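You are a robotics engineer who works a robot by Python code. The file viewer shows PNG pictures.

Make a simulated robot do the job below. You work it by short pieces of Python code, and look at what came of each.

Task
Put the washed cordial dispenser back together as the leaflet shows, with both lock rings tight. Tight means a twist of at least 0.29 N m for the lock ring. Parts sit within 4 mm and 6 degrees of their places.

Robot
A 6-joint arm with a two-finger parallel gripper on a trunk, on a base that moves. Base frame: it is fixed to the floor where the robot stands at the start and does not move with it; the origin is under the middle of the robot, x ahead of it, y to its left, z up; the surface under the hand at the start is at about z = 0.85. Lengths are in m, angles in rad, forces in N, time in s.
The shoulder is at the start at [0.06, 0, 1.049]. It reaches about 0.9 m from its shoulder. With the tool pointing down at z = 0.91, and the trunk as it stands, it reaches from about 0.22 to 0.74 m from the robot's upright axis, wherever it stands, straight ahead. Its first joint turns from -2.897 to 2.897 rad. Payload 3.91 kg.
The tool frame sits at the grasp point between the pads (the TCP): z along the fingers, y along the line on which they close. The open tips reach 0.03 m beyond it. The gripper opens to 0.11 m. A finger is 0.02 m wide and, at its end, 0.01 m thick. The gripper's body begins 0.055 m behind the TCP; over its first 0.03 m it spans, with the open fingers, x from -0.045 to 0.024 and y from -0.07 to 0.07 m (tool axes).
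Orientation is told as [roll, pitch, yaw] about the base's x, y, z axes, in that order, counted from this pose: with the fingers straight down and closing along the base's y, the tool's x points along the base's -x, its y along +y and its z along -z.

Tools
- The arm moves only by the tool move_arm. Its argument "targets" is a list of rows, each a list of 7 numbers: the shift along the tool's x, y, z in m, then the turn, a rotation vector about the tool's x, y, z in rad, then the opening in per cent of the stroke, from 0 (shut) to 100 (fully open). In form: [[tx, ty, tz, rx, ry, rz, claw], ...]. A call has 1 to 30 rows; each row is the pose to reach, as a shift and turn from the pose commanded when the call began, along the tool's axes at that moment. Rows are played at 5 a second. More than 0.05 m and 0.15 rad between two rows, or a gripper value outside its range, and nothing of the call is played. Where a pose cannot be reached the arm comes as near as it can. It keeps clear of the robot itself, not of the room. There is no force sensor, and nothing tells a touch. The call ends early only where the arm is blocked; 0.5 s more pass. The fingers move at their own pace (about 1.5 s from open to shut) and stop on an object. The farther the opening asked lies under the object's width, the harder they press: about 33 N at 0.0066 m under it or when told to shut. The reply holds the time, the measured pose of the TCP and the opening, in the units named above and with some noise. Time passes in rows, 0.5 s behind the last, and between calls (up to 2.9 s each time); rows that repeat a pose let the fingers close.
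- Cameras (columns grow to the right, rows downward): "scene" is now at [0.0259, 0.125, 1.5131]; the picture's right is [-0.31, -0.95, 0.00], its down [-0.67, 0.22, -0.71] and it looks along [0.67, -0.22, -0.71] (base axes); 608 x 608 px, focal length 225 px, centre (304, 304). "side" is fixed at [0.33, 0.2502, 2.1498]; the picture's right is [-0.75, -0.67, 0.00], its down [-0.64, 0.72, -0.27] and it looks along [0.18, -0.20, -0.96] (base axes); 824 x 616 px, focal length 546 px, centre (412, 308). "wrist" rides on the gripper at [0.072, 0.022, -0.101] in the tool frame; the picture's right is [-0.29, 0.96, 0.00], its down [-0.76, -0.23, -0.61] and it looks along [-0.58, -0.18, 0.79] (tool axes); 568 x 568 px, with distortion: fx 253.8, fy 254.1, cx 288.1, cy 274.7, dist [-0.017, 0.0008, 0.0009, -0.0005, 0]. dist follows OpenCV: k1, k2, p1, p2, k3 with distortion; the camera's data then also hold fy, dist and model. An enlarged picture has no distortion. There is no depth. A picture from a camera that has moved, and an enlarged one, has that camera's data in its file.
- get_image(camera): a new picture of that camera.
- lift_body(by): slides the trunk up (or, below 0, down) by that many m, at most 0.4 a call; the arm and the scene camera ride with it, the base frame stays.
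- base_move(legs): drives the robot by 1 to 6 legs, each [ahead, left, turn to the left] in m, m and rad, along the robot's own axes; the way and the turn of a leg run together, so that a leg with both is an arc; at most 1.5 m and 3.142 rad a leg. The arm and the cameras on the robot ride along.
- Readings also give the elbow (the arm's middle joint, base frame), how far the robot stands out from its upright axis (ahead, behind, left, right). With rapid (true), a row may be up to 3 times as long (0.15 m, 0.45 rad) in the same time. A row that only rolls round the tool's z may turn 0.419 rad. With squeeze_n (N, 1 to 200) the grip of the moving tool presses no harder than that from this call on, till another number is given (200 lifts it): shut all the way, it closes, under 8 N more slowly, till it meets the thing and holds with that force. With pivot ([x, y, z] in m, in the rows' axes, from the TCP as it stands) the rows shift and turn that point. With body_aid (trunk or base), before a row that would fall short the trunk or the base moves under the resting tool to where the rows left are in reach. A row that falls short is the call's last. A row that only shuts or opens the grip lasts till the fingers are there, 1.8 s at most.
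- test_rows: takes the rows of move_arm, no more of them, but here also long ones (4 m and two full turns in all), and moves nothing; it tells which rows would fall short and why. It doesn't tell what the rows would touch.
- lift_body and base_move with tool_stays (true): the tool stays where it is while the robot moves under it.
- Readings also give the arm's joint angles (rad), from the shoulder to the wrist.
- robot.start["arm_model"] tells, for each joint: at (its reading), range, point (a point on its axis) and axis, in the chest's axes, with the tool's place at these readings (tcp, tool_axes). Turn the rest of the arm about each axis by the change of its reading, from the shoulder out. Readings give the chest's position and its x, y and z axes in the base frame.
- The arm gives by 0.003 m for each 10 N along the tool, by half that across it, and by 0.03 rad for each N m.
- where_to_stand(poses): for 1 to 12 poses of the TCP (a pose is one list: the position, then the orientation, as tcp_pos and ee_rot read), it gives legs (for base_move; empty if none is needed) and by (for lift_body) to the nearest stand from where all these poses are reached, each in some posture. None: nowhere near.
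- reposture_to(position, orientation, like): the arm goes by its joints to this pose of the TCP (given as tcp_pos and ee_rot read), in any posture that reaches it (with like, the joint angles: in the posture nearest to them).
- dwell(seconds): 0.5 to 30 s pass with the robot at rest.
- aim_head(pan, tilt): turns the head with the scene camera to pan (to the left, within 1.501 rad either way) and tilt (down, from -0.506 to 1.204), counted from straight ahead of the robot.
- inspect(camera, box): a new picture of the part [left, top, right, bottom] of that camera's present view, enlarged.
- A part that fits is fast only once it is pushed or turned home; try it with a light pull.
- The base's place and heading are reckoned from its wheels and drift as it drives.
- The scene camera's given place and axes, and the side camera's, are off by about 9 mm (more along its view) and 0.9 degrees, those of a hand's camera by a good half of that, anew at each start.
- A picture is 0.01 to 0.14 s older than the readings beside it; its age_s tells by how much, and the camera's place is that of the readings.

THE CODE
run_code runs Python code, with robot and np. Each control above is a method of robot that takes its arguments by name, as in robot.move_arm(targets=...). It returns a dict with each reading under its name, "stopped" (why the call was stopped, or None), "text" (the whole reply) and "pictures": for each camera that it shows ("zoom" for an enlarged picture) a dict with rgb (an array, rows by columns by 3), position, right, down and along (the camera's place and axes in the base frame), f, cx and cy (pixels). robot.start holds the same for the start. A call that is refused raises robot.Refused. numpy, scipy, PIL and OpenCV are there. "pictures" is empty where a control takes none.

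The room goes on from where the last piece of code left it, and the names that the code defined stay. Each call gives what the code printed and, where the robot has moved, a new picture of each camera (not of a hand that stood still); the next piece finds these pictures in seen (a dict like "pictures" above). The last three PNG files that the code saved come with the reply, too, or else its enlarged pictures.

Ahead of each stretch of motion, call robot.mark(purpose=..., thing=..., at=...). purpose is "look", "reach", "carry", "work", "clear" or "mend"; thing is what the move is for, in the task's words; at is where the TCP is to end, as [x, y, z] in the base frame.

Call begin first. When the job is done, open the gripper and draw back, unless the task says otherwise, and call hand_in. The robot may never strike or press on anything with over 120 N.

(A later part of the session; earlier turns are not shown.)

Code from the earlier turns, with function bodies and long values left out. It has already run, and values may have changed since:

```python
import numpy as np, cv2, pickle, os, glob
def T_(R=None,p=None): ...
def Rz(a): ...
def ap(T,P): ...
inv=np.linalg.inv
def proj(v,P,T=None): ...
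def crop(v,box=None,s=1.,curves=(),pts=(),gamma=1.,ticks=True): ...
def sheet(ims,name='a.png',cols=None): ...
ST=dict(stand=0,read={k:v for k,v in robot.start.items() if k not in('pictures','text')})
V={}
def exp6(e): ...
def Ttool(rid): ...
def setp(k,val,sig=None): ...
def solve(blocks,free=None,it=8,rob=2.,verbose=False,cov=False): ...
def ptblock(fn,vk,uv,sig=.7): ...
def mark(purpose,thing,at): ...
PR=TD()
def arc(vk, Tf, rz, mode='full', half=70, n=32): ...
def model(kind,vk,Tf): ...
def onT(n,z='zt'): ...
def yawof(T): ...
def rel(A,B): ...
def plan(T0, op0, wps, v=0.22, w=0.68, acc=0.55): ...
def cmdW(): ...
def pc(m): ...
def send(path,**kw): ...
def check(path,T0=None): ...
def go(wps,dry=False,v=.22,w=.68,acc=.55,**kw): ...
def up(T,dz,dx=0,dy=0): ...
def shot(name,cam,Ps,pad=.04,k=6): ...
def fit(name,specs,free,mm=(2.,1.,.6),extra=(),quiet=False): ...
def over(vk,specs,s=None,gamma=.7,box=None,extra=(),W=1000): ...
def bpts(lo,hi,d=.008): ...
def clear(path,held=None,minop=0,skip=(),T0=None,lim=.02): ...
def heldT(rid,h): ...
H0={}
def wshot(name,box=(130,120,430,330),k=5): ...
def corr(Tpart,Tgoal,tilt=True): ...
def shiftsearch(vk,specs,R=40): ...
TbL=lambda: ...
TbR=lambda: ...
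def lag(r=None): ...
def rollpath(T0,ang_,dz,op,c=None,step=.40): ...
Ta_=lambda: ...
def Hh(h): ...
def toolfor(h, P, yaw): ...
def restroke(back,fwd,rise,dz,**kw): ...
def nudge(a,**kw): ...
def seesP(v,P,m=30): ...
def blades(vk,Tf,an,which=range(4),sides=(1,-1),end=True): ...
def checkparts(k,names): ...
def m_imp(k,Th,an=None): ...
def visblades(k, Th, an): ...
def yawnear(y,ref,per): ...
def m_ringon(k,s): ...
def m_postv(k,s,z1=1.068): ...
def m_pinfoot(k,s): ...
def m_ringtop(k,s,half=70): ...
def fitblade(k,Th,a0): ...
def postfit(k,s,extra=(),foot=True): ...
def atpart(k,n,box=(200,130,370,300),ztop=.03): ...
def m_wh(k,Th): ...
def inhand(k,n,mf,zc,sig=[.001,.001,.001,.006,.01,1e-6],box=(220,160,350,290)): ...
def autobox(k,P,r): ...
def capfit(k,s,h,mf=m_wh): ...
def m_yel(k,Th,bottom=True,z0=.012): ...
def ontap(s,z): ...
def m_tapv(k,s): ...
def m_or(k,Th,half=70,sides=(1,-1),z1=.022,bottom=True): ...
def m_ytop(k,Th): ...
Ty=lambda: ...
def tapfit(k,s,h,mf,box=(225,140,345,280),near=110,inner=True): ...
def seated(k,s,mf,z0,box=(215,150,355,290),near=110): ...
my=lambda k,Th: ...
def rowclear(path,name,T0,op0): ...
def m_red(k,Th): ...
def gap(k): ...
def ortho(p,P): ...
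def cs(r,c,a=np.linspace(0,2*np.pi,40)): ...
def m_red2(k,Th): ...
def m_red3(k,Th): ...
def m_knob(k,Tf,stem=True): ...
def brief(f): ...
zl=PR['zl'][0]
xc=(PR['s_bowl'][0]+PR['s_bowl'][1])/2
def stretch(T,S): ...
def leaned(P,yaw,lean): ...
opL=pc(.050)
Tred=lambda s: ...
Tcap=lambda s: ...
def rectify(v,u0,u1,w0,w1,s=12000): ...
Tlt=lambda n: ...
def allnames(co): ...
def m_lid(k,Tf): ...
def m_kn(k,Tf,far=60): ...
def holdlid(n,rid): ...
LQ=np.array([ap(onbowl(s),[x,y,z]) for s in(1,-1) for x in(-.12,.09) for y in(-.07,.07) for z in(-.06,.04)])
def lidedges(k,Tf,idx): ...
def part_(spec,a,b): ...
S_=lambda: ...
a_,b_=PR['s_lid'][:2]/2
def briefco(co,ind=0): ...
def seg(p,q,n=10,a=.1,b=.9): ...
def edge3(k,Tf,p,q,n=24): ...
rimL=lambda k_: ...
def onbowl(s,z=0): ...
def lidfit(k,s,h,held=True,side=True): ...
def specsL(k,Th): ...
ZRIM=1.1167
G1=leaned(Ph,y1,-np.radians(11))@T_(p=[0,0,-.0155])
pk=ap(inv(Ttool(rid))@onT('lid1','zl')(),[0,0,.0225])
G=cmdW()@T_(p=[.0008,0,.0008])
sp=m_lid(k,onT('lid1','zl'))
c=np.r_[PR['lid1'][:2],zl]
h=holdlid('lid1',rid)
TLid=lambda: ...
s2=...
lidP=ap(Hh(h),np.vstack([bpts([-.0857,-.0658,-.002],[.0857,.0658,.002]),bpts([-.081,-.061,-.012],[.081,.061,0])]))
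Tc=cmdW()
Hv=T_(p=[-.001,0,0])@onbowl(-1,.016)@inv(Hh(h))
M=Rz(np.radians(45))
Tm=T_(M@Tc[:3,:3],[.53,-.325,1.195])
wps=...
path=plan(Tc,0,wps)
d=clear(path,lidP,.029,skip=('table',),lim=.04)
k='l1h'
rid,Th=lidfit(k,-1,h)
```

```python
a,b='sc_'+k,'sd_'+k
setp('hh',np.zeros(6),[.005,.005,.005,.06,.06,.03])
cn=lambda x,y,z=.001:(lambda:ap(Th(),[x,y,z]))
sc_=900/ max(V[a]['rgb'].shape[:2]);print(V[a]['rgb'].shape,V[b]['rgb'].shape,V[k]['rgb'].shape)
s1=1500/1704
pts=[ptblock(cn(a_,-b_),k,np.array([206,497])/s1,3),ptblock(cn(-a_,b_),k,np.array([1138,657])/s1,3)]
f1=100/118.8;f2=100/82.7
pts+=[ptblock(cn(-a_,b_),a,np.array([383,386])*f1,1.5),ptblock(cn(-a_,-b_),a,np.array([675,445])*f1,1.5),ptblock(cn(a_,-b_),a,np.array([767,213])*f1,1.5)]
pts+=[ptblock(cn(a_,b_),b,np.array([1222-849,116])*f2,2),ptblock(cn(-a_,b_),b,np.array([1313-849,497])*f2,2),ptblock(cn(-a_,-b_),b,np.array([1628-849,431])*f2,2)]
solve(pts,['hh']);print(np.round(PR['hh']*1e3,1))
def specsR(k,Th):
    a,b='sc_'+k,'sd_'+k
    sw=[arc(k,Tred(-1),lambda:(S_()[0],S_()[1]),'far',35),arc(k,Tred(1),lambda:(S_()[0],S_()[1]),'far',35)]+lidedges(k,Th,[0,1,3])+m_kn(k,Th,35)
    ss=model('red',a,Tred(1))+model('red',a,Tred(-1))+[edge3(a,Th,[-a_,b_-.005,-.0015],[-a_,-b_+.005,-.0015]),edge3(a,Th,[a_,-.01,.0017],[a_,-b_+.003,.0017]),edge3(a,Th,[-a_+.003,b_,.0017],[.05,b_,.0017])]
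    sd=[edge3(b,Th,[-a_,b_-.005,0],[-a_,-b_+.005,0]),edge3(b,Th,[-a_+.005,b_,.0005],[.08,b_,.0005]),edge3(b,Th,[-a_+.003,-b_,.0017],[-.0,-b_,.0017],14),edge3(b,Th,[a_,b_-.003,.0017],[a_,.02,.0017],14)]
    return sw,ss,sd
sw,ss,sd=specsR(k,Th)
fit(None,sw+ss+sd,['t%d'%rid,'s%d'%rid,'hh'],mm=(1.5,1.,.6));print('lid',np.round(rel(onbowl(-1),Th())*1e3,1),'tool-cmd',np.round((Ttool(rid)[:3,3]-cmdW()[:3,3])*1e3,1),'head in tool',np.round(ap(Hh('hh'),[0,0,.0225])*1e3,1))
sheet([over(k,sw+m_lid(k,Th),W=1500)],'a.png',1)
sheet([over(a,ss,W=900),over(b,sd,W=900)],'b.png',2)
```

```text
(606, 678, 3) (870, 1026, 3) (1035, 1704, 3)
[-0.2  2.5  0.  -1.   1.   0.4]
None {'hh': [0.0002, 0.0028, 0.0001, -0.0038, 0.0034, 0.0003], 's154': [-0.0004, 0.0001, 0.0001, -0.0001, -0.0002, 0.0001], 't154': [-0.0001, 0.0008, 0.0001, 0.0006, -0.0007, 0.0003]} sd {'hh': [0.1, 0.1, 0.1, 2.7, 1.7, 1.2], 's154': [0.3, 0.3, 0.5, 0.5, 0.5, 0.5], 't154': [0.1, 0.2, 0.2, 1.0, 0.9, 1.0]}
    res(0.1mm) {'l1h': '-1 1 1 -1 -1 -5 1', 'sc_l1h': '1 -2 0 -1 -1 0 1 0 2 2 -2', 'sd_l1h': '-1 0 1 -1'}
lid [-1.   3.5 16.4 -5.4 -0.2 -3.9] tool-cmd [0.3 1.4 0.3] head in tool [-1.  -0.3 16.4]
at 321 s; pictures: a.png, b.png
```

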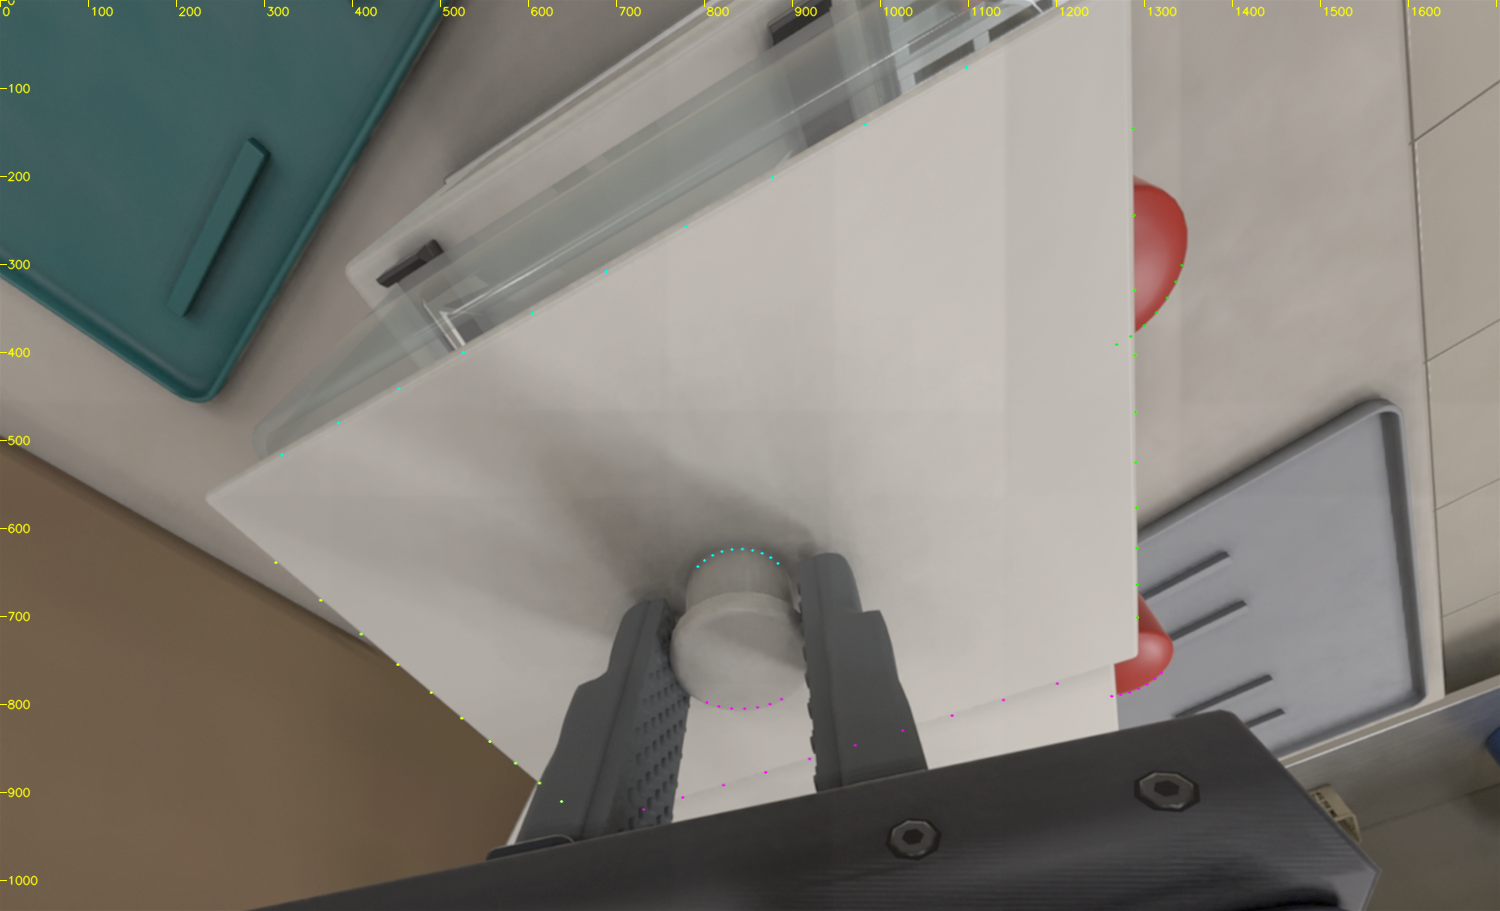

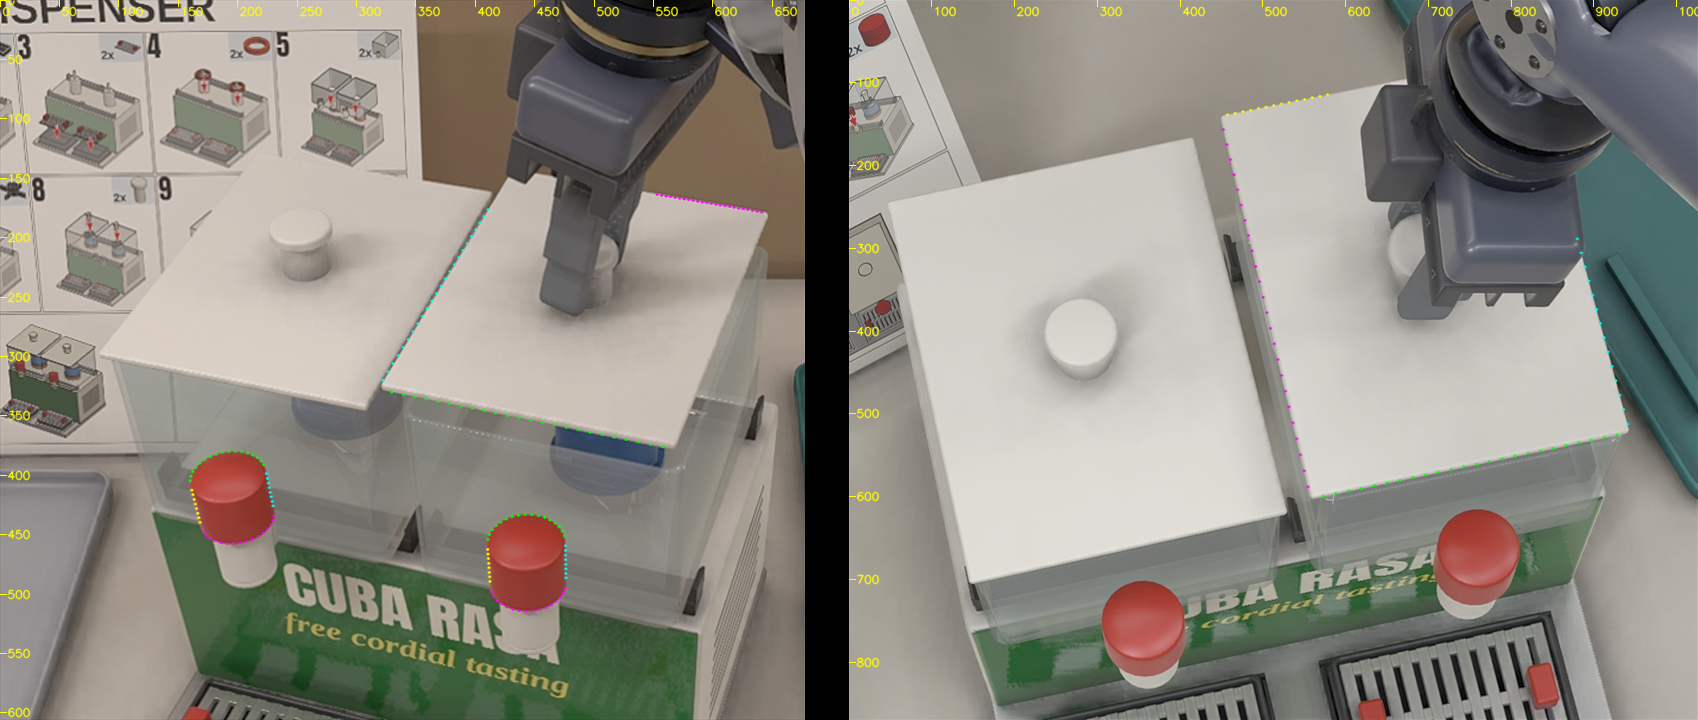

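```python
import inspect as _i
print(h,k,rid)
print(rel(onbowl(-1),Th()))
print(cmdW())
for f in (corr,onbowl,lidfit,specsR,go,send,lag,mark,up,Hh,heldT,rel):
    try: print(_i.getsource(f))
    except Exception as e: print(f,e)
```

```text
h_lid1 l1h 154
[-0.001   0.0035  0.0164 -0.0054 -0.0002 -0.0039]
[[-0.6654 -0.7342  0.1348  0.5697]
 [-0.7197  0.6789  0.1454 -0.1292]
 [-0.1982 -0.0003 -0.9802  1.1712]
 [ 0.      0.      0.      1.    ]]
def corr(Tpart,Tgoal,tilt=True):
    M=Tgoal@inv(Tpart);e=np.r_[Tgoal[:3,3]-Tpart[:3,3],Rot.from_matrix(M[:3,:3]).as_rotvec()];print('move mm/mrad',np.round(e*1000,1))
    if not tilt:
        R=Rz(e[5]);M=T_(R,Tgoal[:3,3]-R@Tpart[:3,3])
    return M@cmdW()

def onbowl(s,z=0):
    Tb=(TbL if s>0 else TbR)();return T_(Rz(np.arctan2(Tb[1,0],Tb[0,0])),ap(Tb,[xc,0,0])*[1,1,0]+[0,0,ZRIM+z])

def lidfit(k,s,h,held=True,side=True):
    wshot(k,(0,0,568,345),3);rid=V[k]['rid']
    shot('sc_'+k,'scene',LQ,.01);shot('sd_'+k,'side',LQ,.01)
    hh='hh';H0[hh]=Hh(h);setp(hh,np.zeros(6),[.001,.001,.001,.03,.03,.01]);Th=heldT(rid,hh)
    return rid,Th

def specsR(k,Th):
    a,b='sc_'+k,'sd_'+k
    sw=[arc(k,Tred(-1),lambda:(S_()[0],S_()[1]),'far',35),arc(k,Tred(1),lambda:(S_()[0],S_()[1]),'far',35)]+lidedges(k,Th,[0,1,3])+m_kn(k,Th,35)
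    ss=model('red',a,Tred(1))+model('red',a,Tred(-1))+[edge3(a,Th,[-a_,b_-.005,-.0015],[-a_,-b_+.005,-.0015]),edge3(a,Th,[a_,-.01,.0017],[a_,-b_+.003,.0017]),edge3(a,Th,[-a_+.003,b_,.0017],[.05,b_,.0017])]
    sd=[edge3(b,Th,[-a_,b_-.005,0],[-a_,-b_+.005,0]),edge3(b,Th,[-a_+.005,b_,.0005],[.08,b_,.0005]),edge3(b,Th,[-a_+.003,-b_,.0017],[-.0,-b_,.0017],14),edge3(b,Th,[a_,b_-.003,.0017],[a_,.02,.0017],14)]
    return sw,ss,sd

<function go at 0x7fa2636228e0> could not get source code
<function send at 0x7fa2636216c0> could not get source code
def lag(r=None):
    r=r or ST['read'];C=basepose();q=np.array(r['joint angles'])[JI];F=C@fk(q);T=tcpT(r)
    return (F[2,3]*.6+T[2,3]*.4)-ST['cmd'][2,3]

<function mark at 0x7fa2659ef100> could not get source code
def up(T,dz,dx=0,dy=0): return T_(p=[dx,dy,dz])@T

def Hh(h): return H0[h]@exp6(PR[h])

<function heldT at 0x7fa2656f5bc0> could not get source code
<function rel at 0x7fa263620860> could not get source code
at 321 s; pictures: none, as the robot has not moved
```

```python
H0[h]=Hh('hh');PR[h][:]=0
T1=corr(Th(),onbowl(-1,.011));T2=up(T1,-.0122)
mark('carry','right lid',T2[:3,3])
r=go([dict(T=T1,op=0,r=.002,v=.05),dict(T=T2,op=0,v=.035)])
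print(lag())
k='l1s'
rid,Th=lidfit(k,-1,h); sw,ss,sd=specsR(k,Th); fit(None,sw+ss+sd,['t%d'%rid,'s%d'%rid,'hh'],mm=(1.5,1.,.6)); print(rel(onbowl(-1),Th()))
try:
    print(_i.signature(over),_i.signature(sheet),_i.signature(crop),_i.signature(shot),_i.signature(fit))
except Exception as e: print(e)
```

```text
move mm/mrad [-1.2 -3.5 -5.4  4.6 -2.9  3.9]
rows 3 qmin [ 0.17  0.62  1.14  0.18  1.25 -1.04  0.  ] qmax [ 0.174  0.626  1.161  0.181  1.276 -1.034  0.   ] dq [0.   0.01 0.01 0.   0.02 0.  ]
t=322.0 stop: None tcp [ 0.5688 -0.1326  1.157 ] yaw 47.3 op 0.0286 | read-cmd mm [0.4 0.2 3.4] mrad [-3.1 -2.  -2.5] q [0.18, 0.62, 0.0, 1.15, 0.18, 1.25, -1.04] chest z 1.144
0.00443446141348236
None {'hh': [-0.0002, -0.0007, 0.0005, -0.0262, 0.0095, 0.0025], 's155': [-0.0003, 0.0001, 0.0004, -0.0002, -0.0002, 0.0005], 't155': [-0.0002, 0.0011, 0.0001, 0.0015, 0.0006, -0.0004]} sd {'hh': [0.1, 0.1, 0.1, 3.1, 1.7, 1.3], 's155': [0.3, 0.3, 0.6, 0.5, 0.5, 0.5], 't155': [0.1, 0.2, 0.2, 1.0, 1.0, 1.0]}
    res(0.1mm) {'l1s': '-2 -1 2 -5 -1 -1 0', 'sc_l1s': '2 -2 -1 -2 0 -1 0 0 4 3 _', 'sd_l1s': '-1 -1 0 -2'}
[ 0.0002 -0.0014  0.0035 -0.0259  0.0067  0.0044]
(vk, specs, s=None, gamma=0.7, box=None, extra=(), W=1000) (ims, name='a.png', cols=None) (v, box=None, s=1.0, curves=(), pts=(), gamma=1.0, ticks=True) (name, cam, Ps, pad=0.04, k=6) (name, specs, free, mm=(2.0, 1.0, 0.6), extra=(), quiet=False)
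at 322 s; pictures: scene, wrist, side, 1241_zoom.png, 1242_zoom.png, 1243_zoom.png
```

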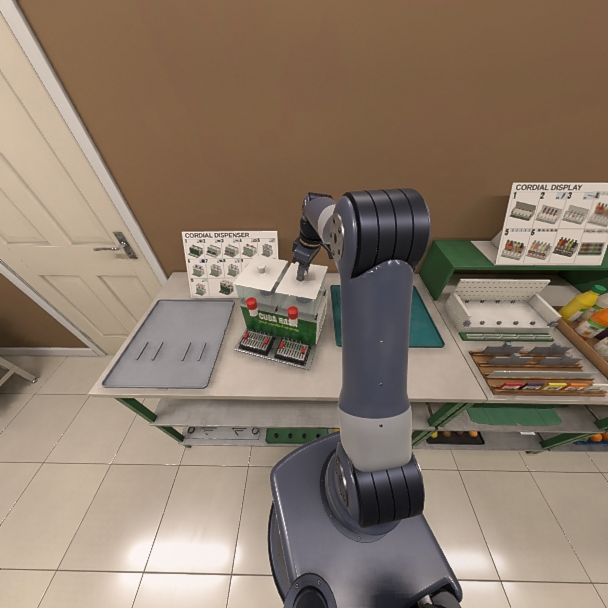

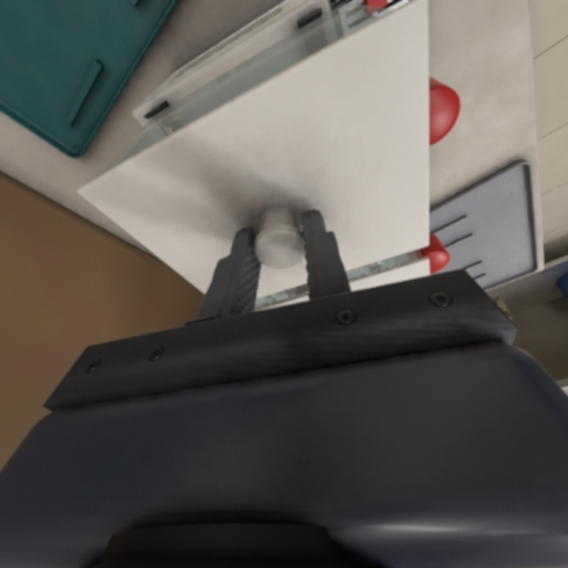

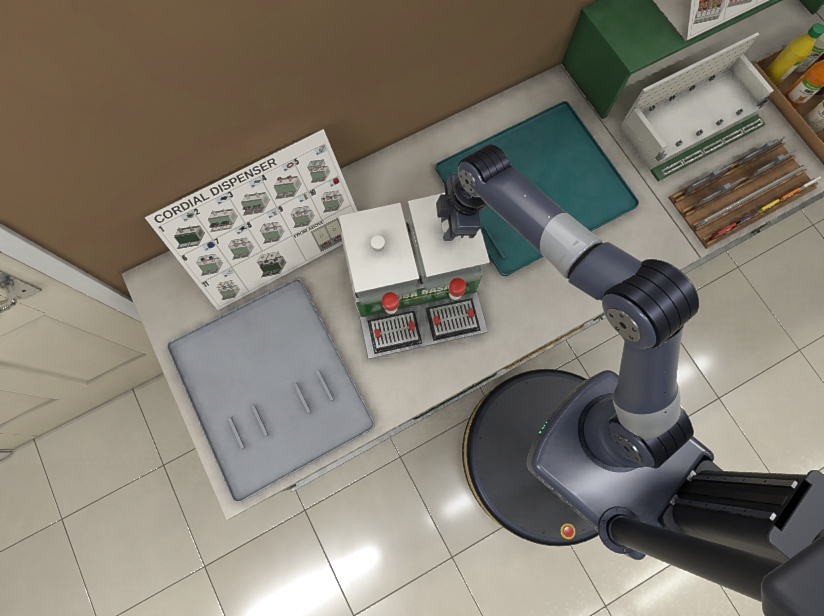

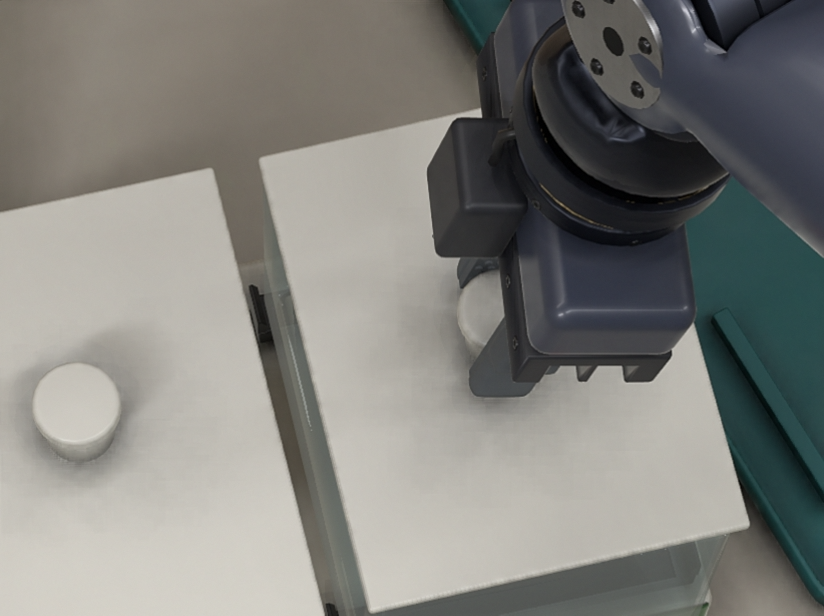

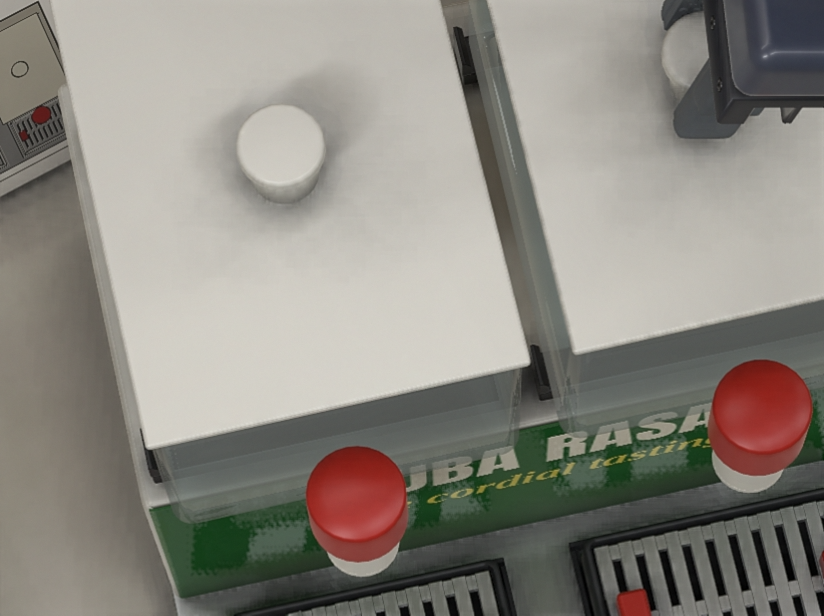

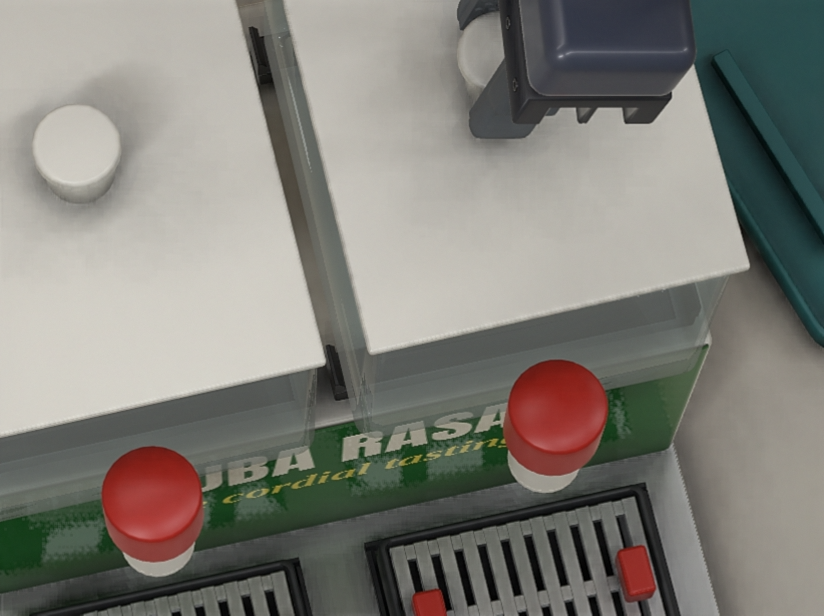

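```python
print(a_,b_,xc,ZRIM)
print(rel(TbL(),TbR()))
ims=[over('sc_'+k,ss,W=990),over('sd_'+k,sd,W=990),over(k,sw,W=990)]
sheet(ims,'a.png',2)
```

```text
0.08564444315216345 0.06573804529428182 -0.020556137361763288 1.1167
[-0.0011 -0.1455  0.0004  0.0072 -0.0026 -0.0098]
at 322 s; pictures: a.png
```

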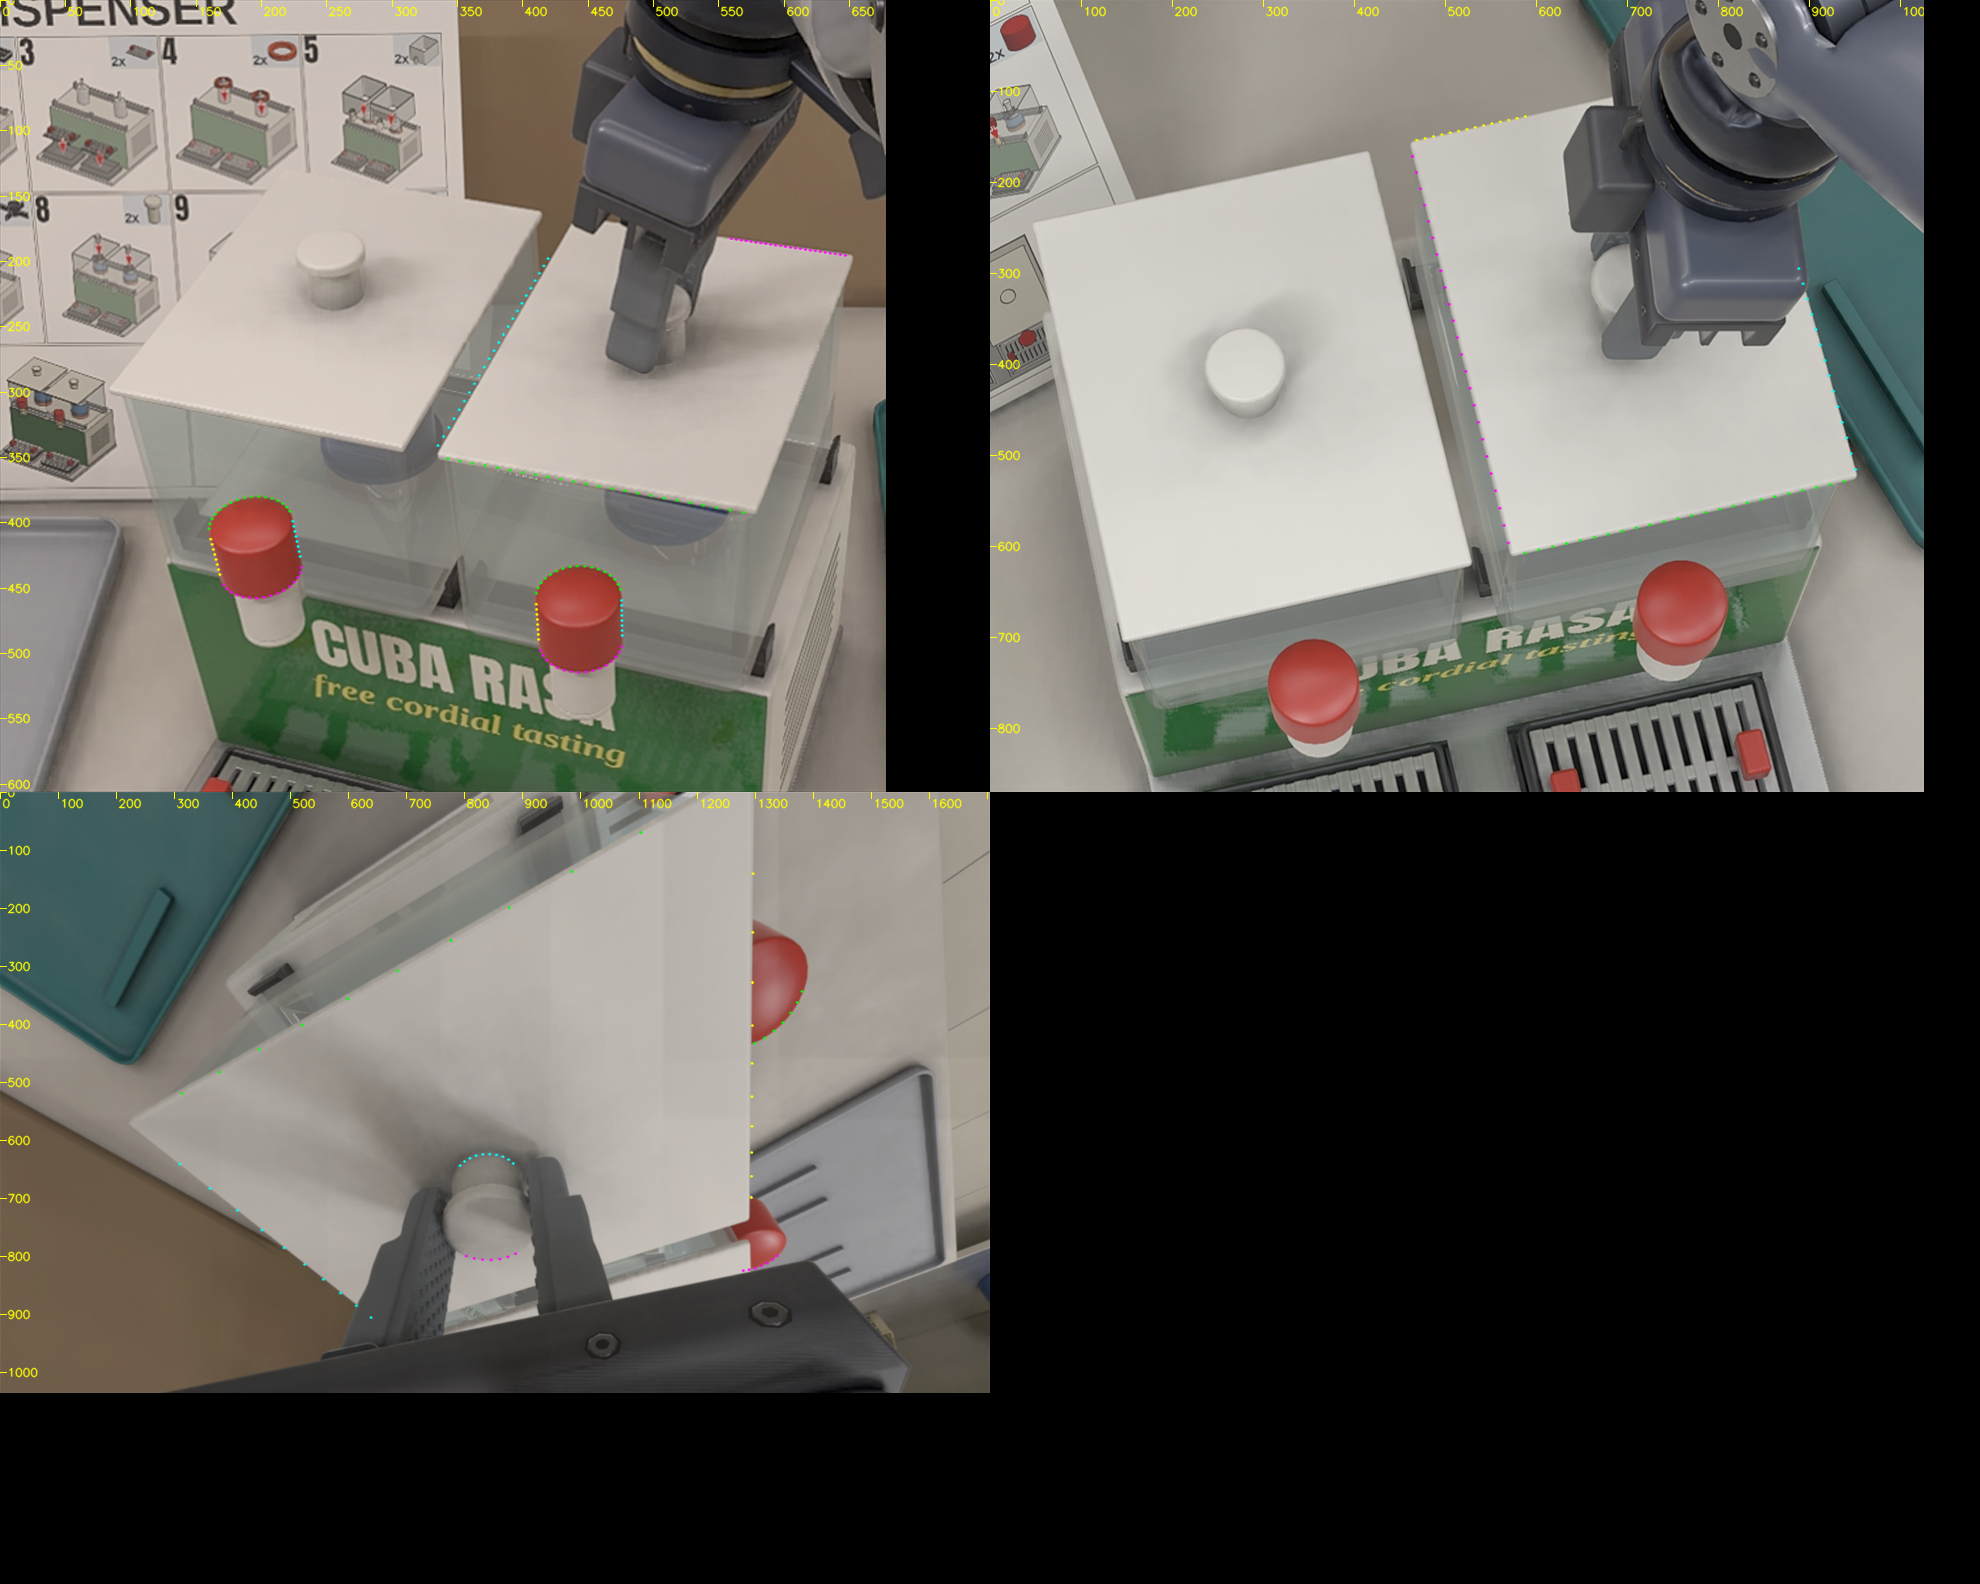

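```python
a='sc_'+k;b='sd_'+k
ss2=ss+[edge3(a,Th,[-a_+.004,-b_,-.0015],[a_-.004,-b_,-.0015])]
fit(None,sw+ss+sd,['t%d'%rid,'s%d'%rid,'hh'],mm=(3.,2.5,1.5,1.,.6)); print(rel(onbowl(-1),Th()))
ims=[over(a,ss2,W=990,box=(320,150,680,480)),crop(V[a],(320,150,680,480),2.75,gamma=1.0),over(b,sd,W=990,box=(430,80,990,640)),over(k,sw,W=990)]
sheet(ims,'a.png',2)
```

```text
None {'hh': [-0.0001, -0.0014, 0.0, -0.0423, 0.0058, 0.0004], 's155': [-0.0003, 0.0001, 0.0004, -0.0001, -0.0002, 0.0003], 't155': [-0.0006, 0.0007, 0.0006, 0.001, 0.0002, -0.0002]} sd {'hh': [0.1, 0.1, 0.1, 2.7, 1.7, 1.4], 's155': [0.3, 0.3, 0.6, 0.5, 0.5, 0.5], 't155': [0.1, 0.2, 0.2, 1.0, 0.9, 1.0]}
    res(0.1mm) {'l1s': '-1 0 1 0 -5 -8 3', 'sc_l1s': '1 -2 0 -1 0 0 0 1 2 2 -2', 'sd_l1s': '-1 0 1 -1'}
[ 0.0006 -0.0017  0.0026 -0.0414  0.0035  0.0022]
at 322 s; pictures: a.png
```

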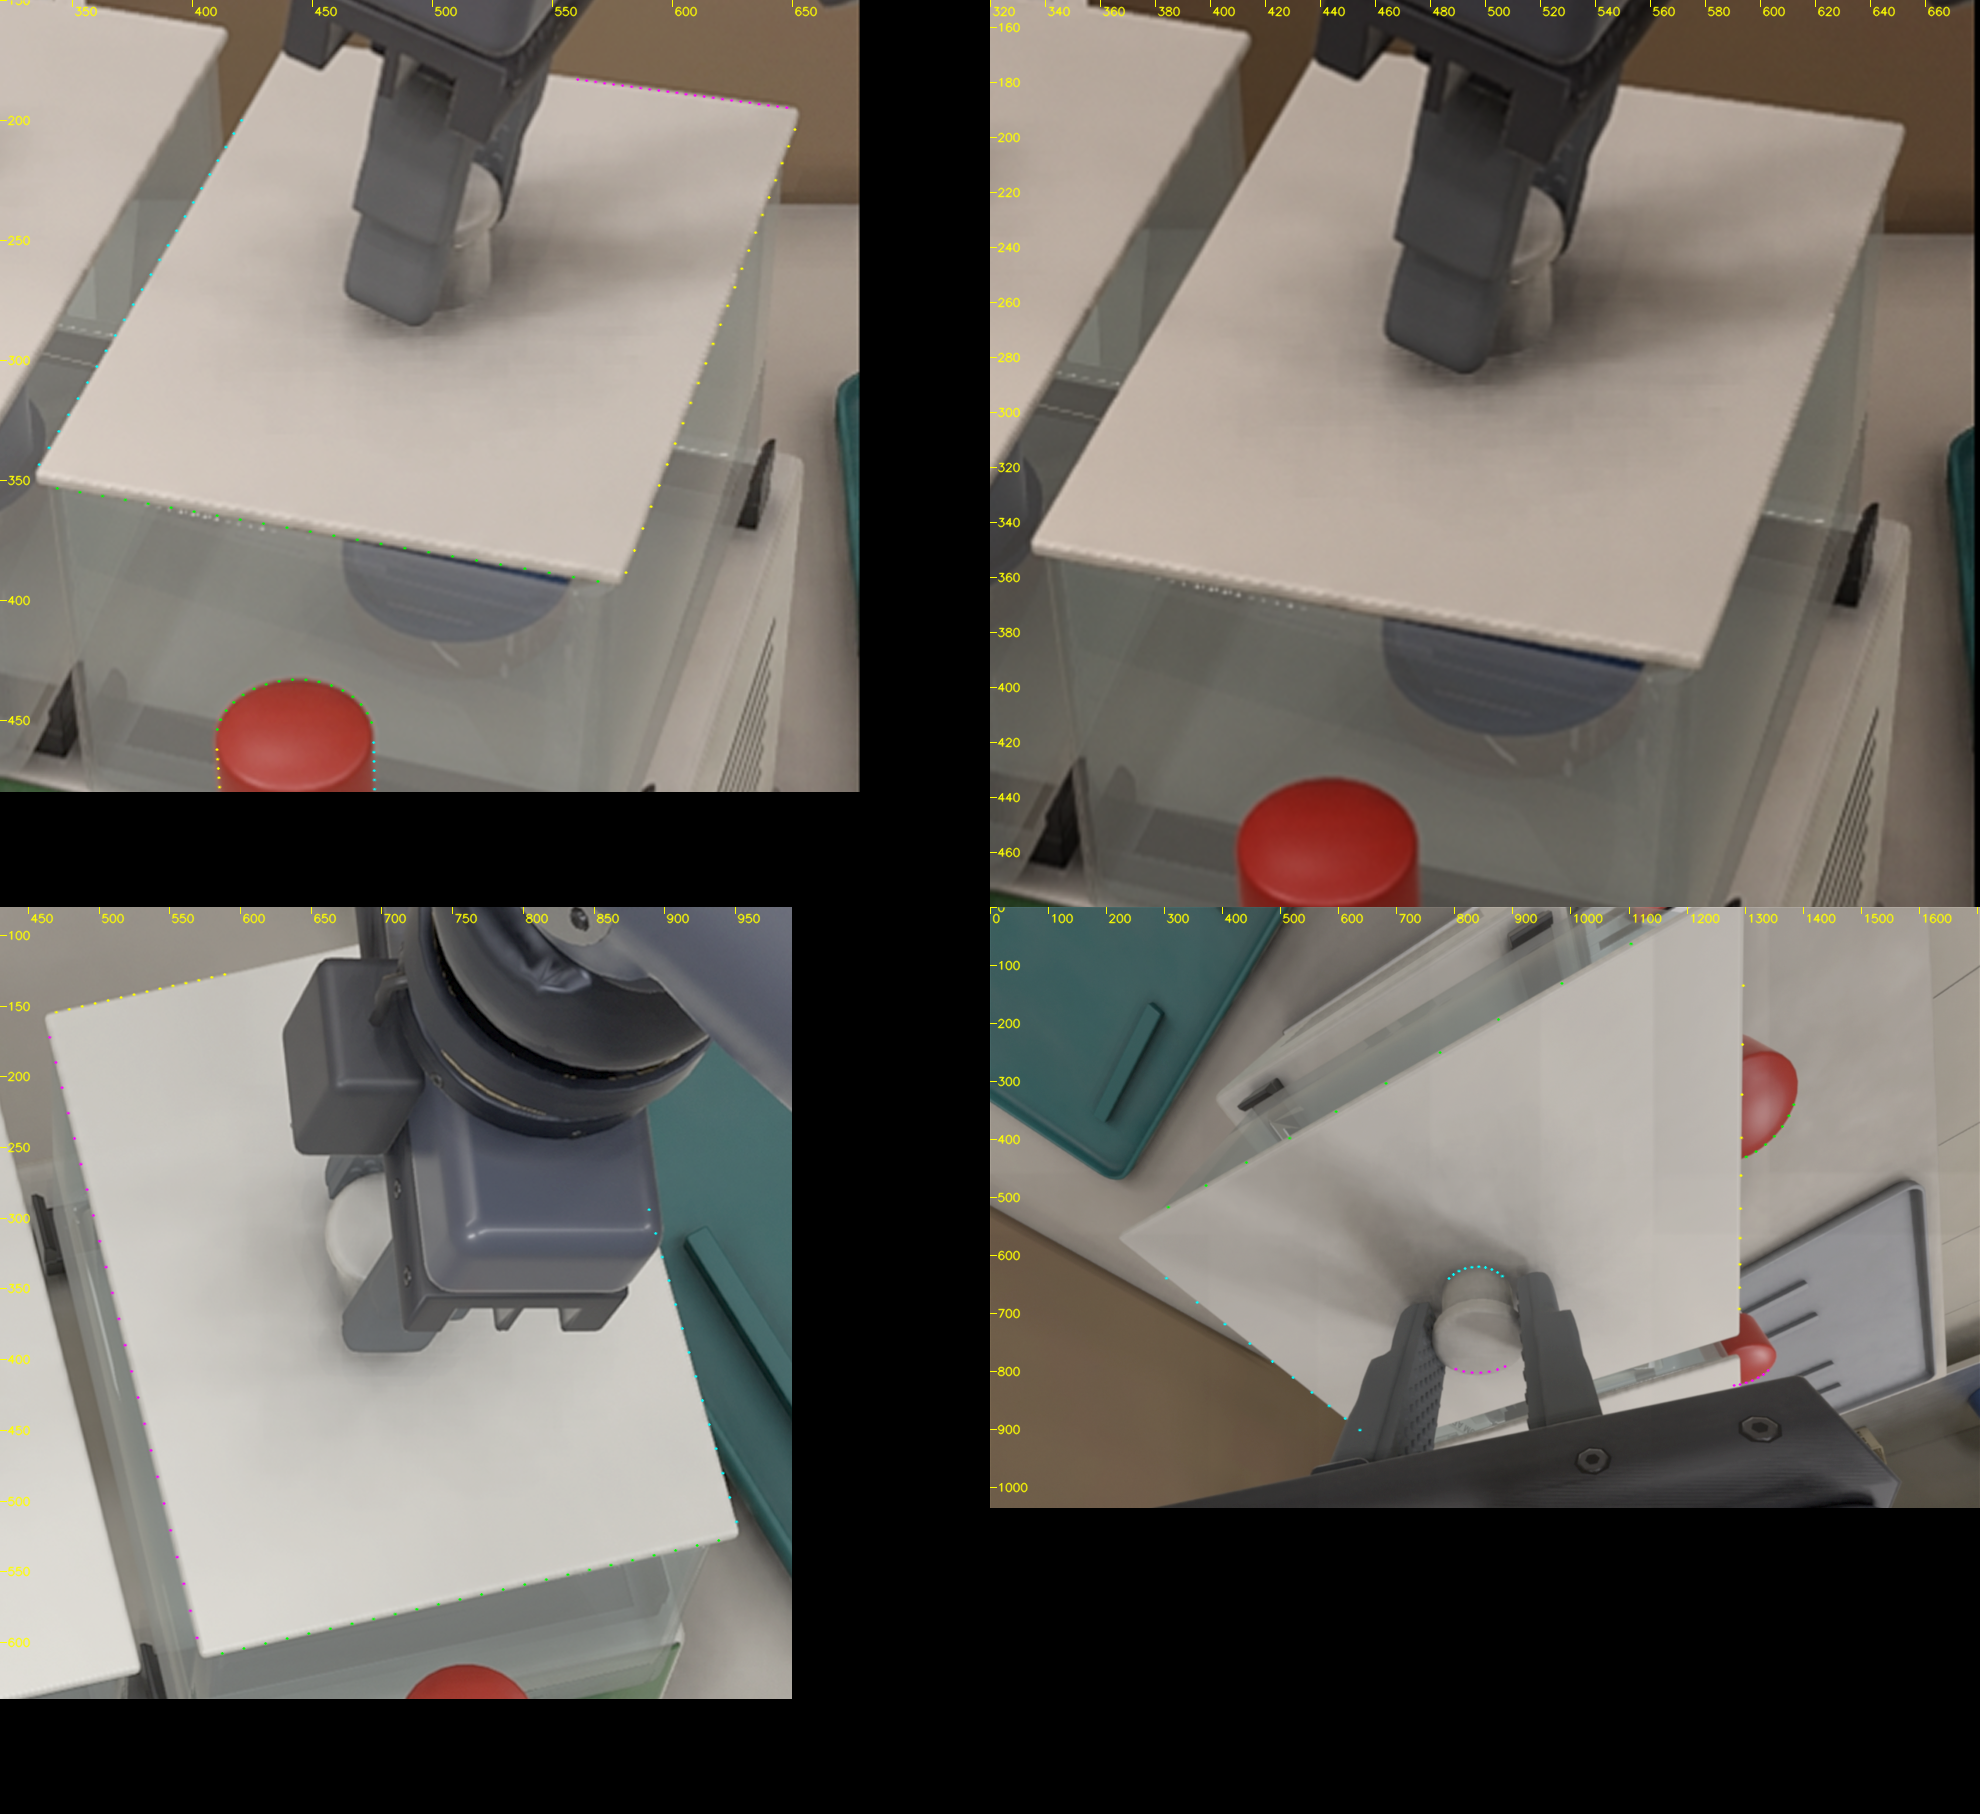

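```python
Tc=cmdW();ey=onbowl(-1)[:3,1];ex=onbowl(-1)[:3,0]
d=ey*.0021-ex*.0004
T1=up(Tc,.0028,d[0],d[1]);T2=up(T1,-.0028)
mark('mend','right lid',T2[:3,3])
r=send([(T1,0),(T2,0)])
print(lag())
H0[h]=Hh('hh');PR[h][:]=0
k='l1t'
rid,Th=lidfit(k,-1,h); sw,ss,sd=specsR(k,Th); fit(None,sw+ss+sd,['t%d'%rid,'s%d'%rid,'hh'],mm=(3.,2.5,1.5,1.,.6)); print(rel(onbowl(-1),Th()))
a='sc_'+k;b='sd_'+k
ims=[over(a,ss,W=990,box=(320,150,680,480)),crop(V[a],(320,150,680,480),2.75,gamma=1.0),over(b,sd,W=990,box=(430,80,990,640)),over(k,sw,W=990)]
sheet(ims,'a.png',2)
```

```text
t=322.6 stop: None tcp [ 0.5696 -0.1327  1.1571] yaw 47.3 op 0.0286 | read-cmd mm [ 0.2 -1.8  3.5] mrad [-3.1 -2.  -2.5] q [0.17, 0.62, 0.0, 1.15, 0.18, 1.25, -1.03] chest z 1.143
0.004412400864450161
None {'hh': [-0.0, 0.0005, 0.0, -0.0029, -0.0005, 0.0003], 's156': [-0.0004, 0.0002, -0.0, -0.0001, -0.0002, 0.0001], 't156': [0.0006, 0.0009, 0.0003, 0.0005, -0.0003, 0.0002]} sd {'hh': [0.1, 0.1, 0.1, 2.8, 1.7, 1.2], 's156': [0.3, 0.3, 0.5, 0.5, 0.5, 0.5], 't156': [0.1, 0.2, 0.2, 1.0, 0.9, 1.0]}
    res(0.1mm) {'l1t': '0 0 1 -1 0 -5 2', 'sc_l1t': '0 -2 0 -1 -1 0 1 0 1 2 -2', 'sd_l1t': '-1 0 1 -1'}
[ 0.0002 -0.0009  0.0028 -0.0442  0.0037  0.0017]
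at 323 s; pictures: scene, wrist, side, a.png
```

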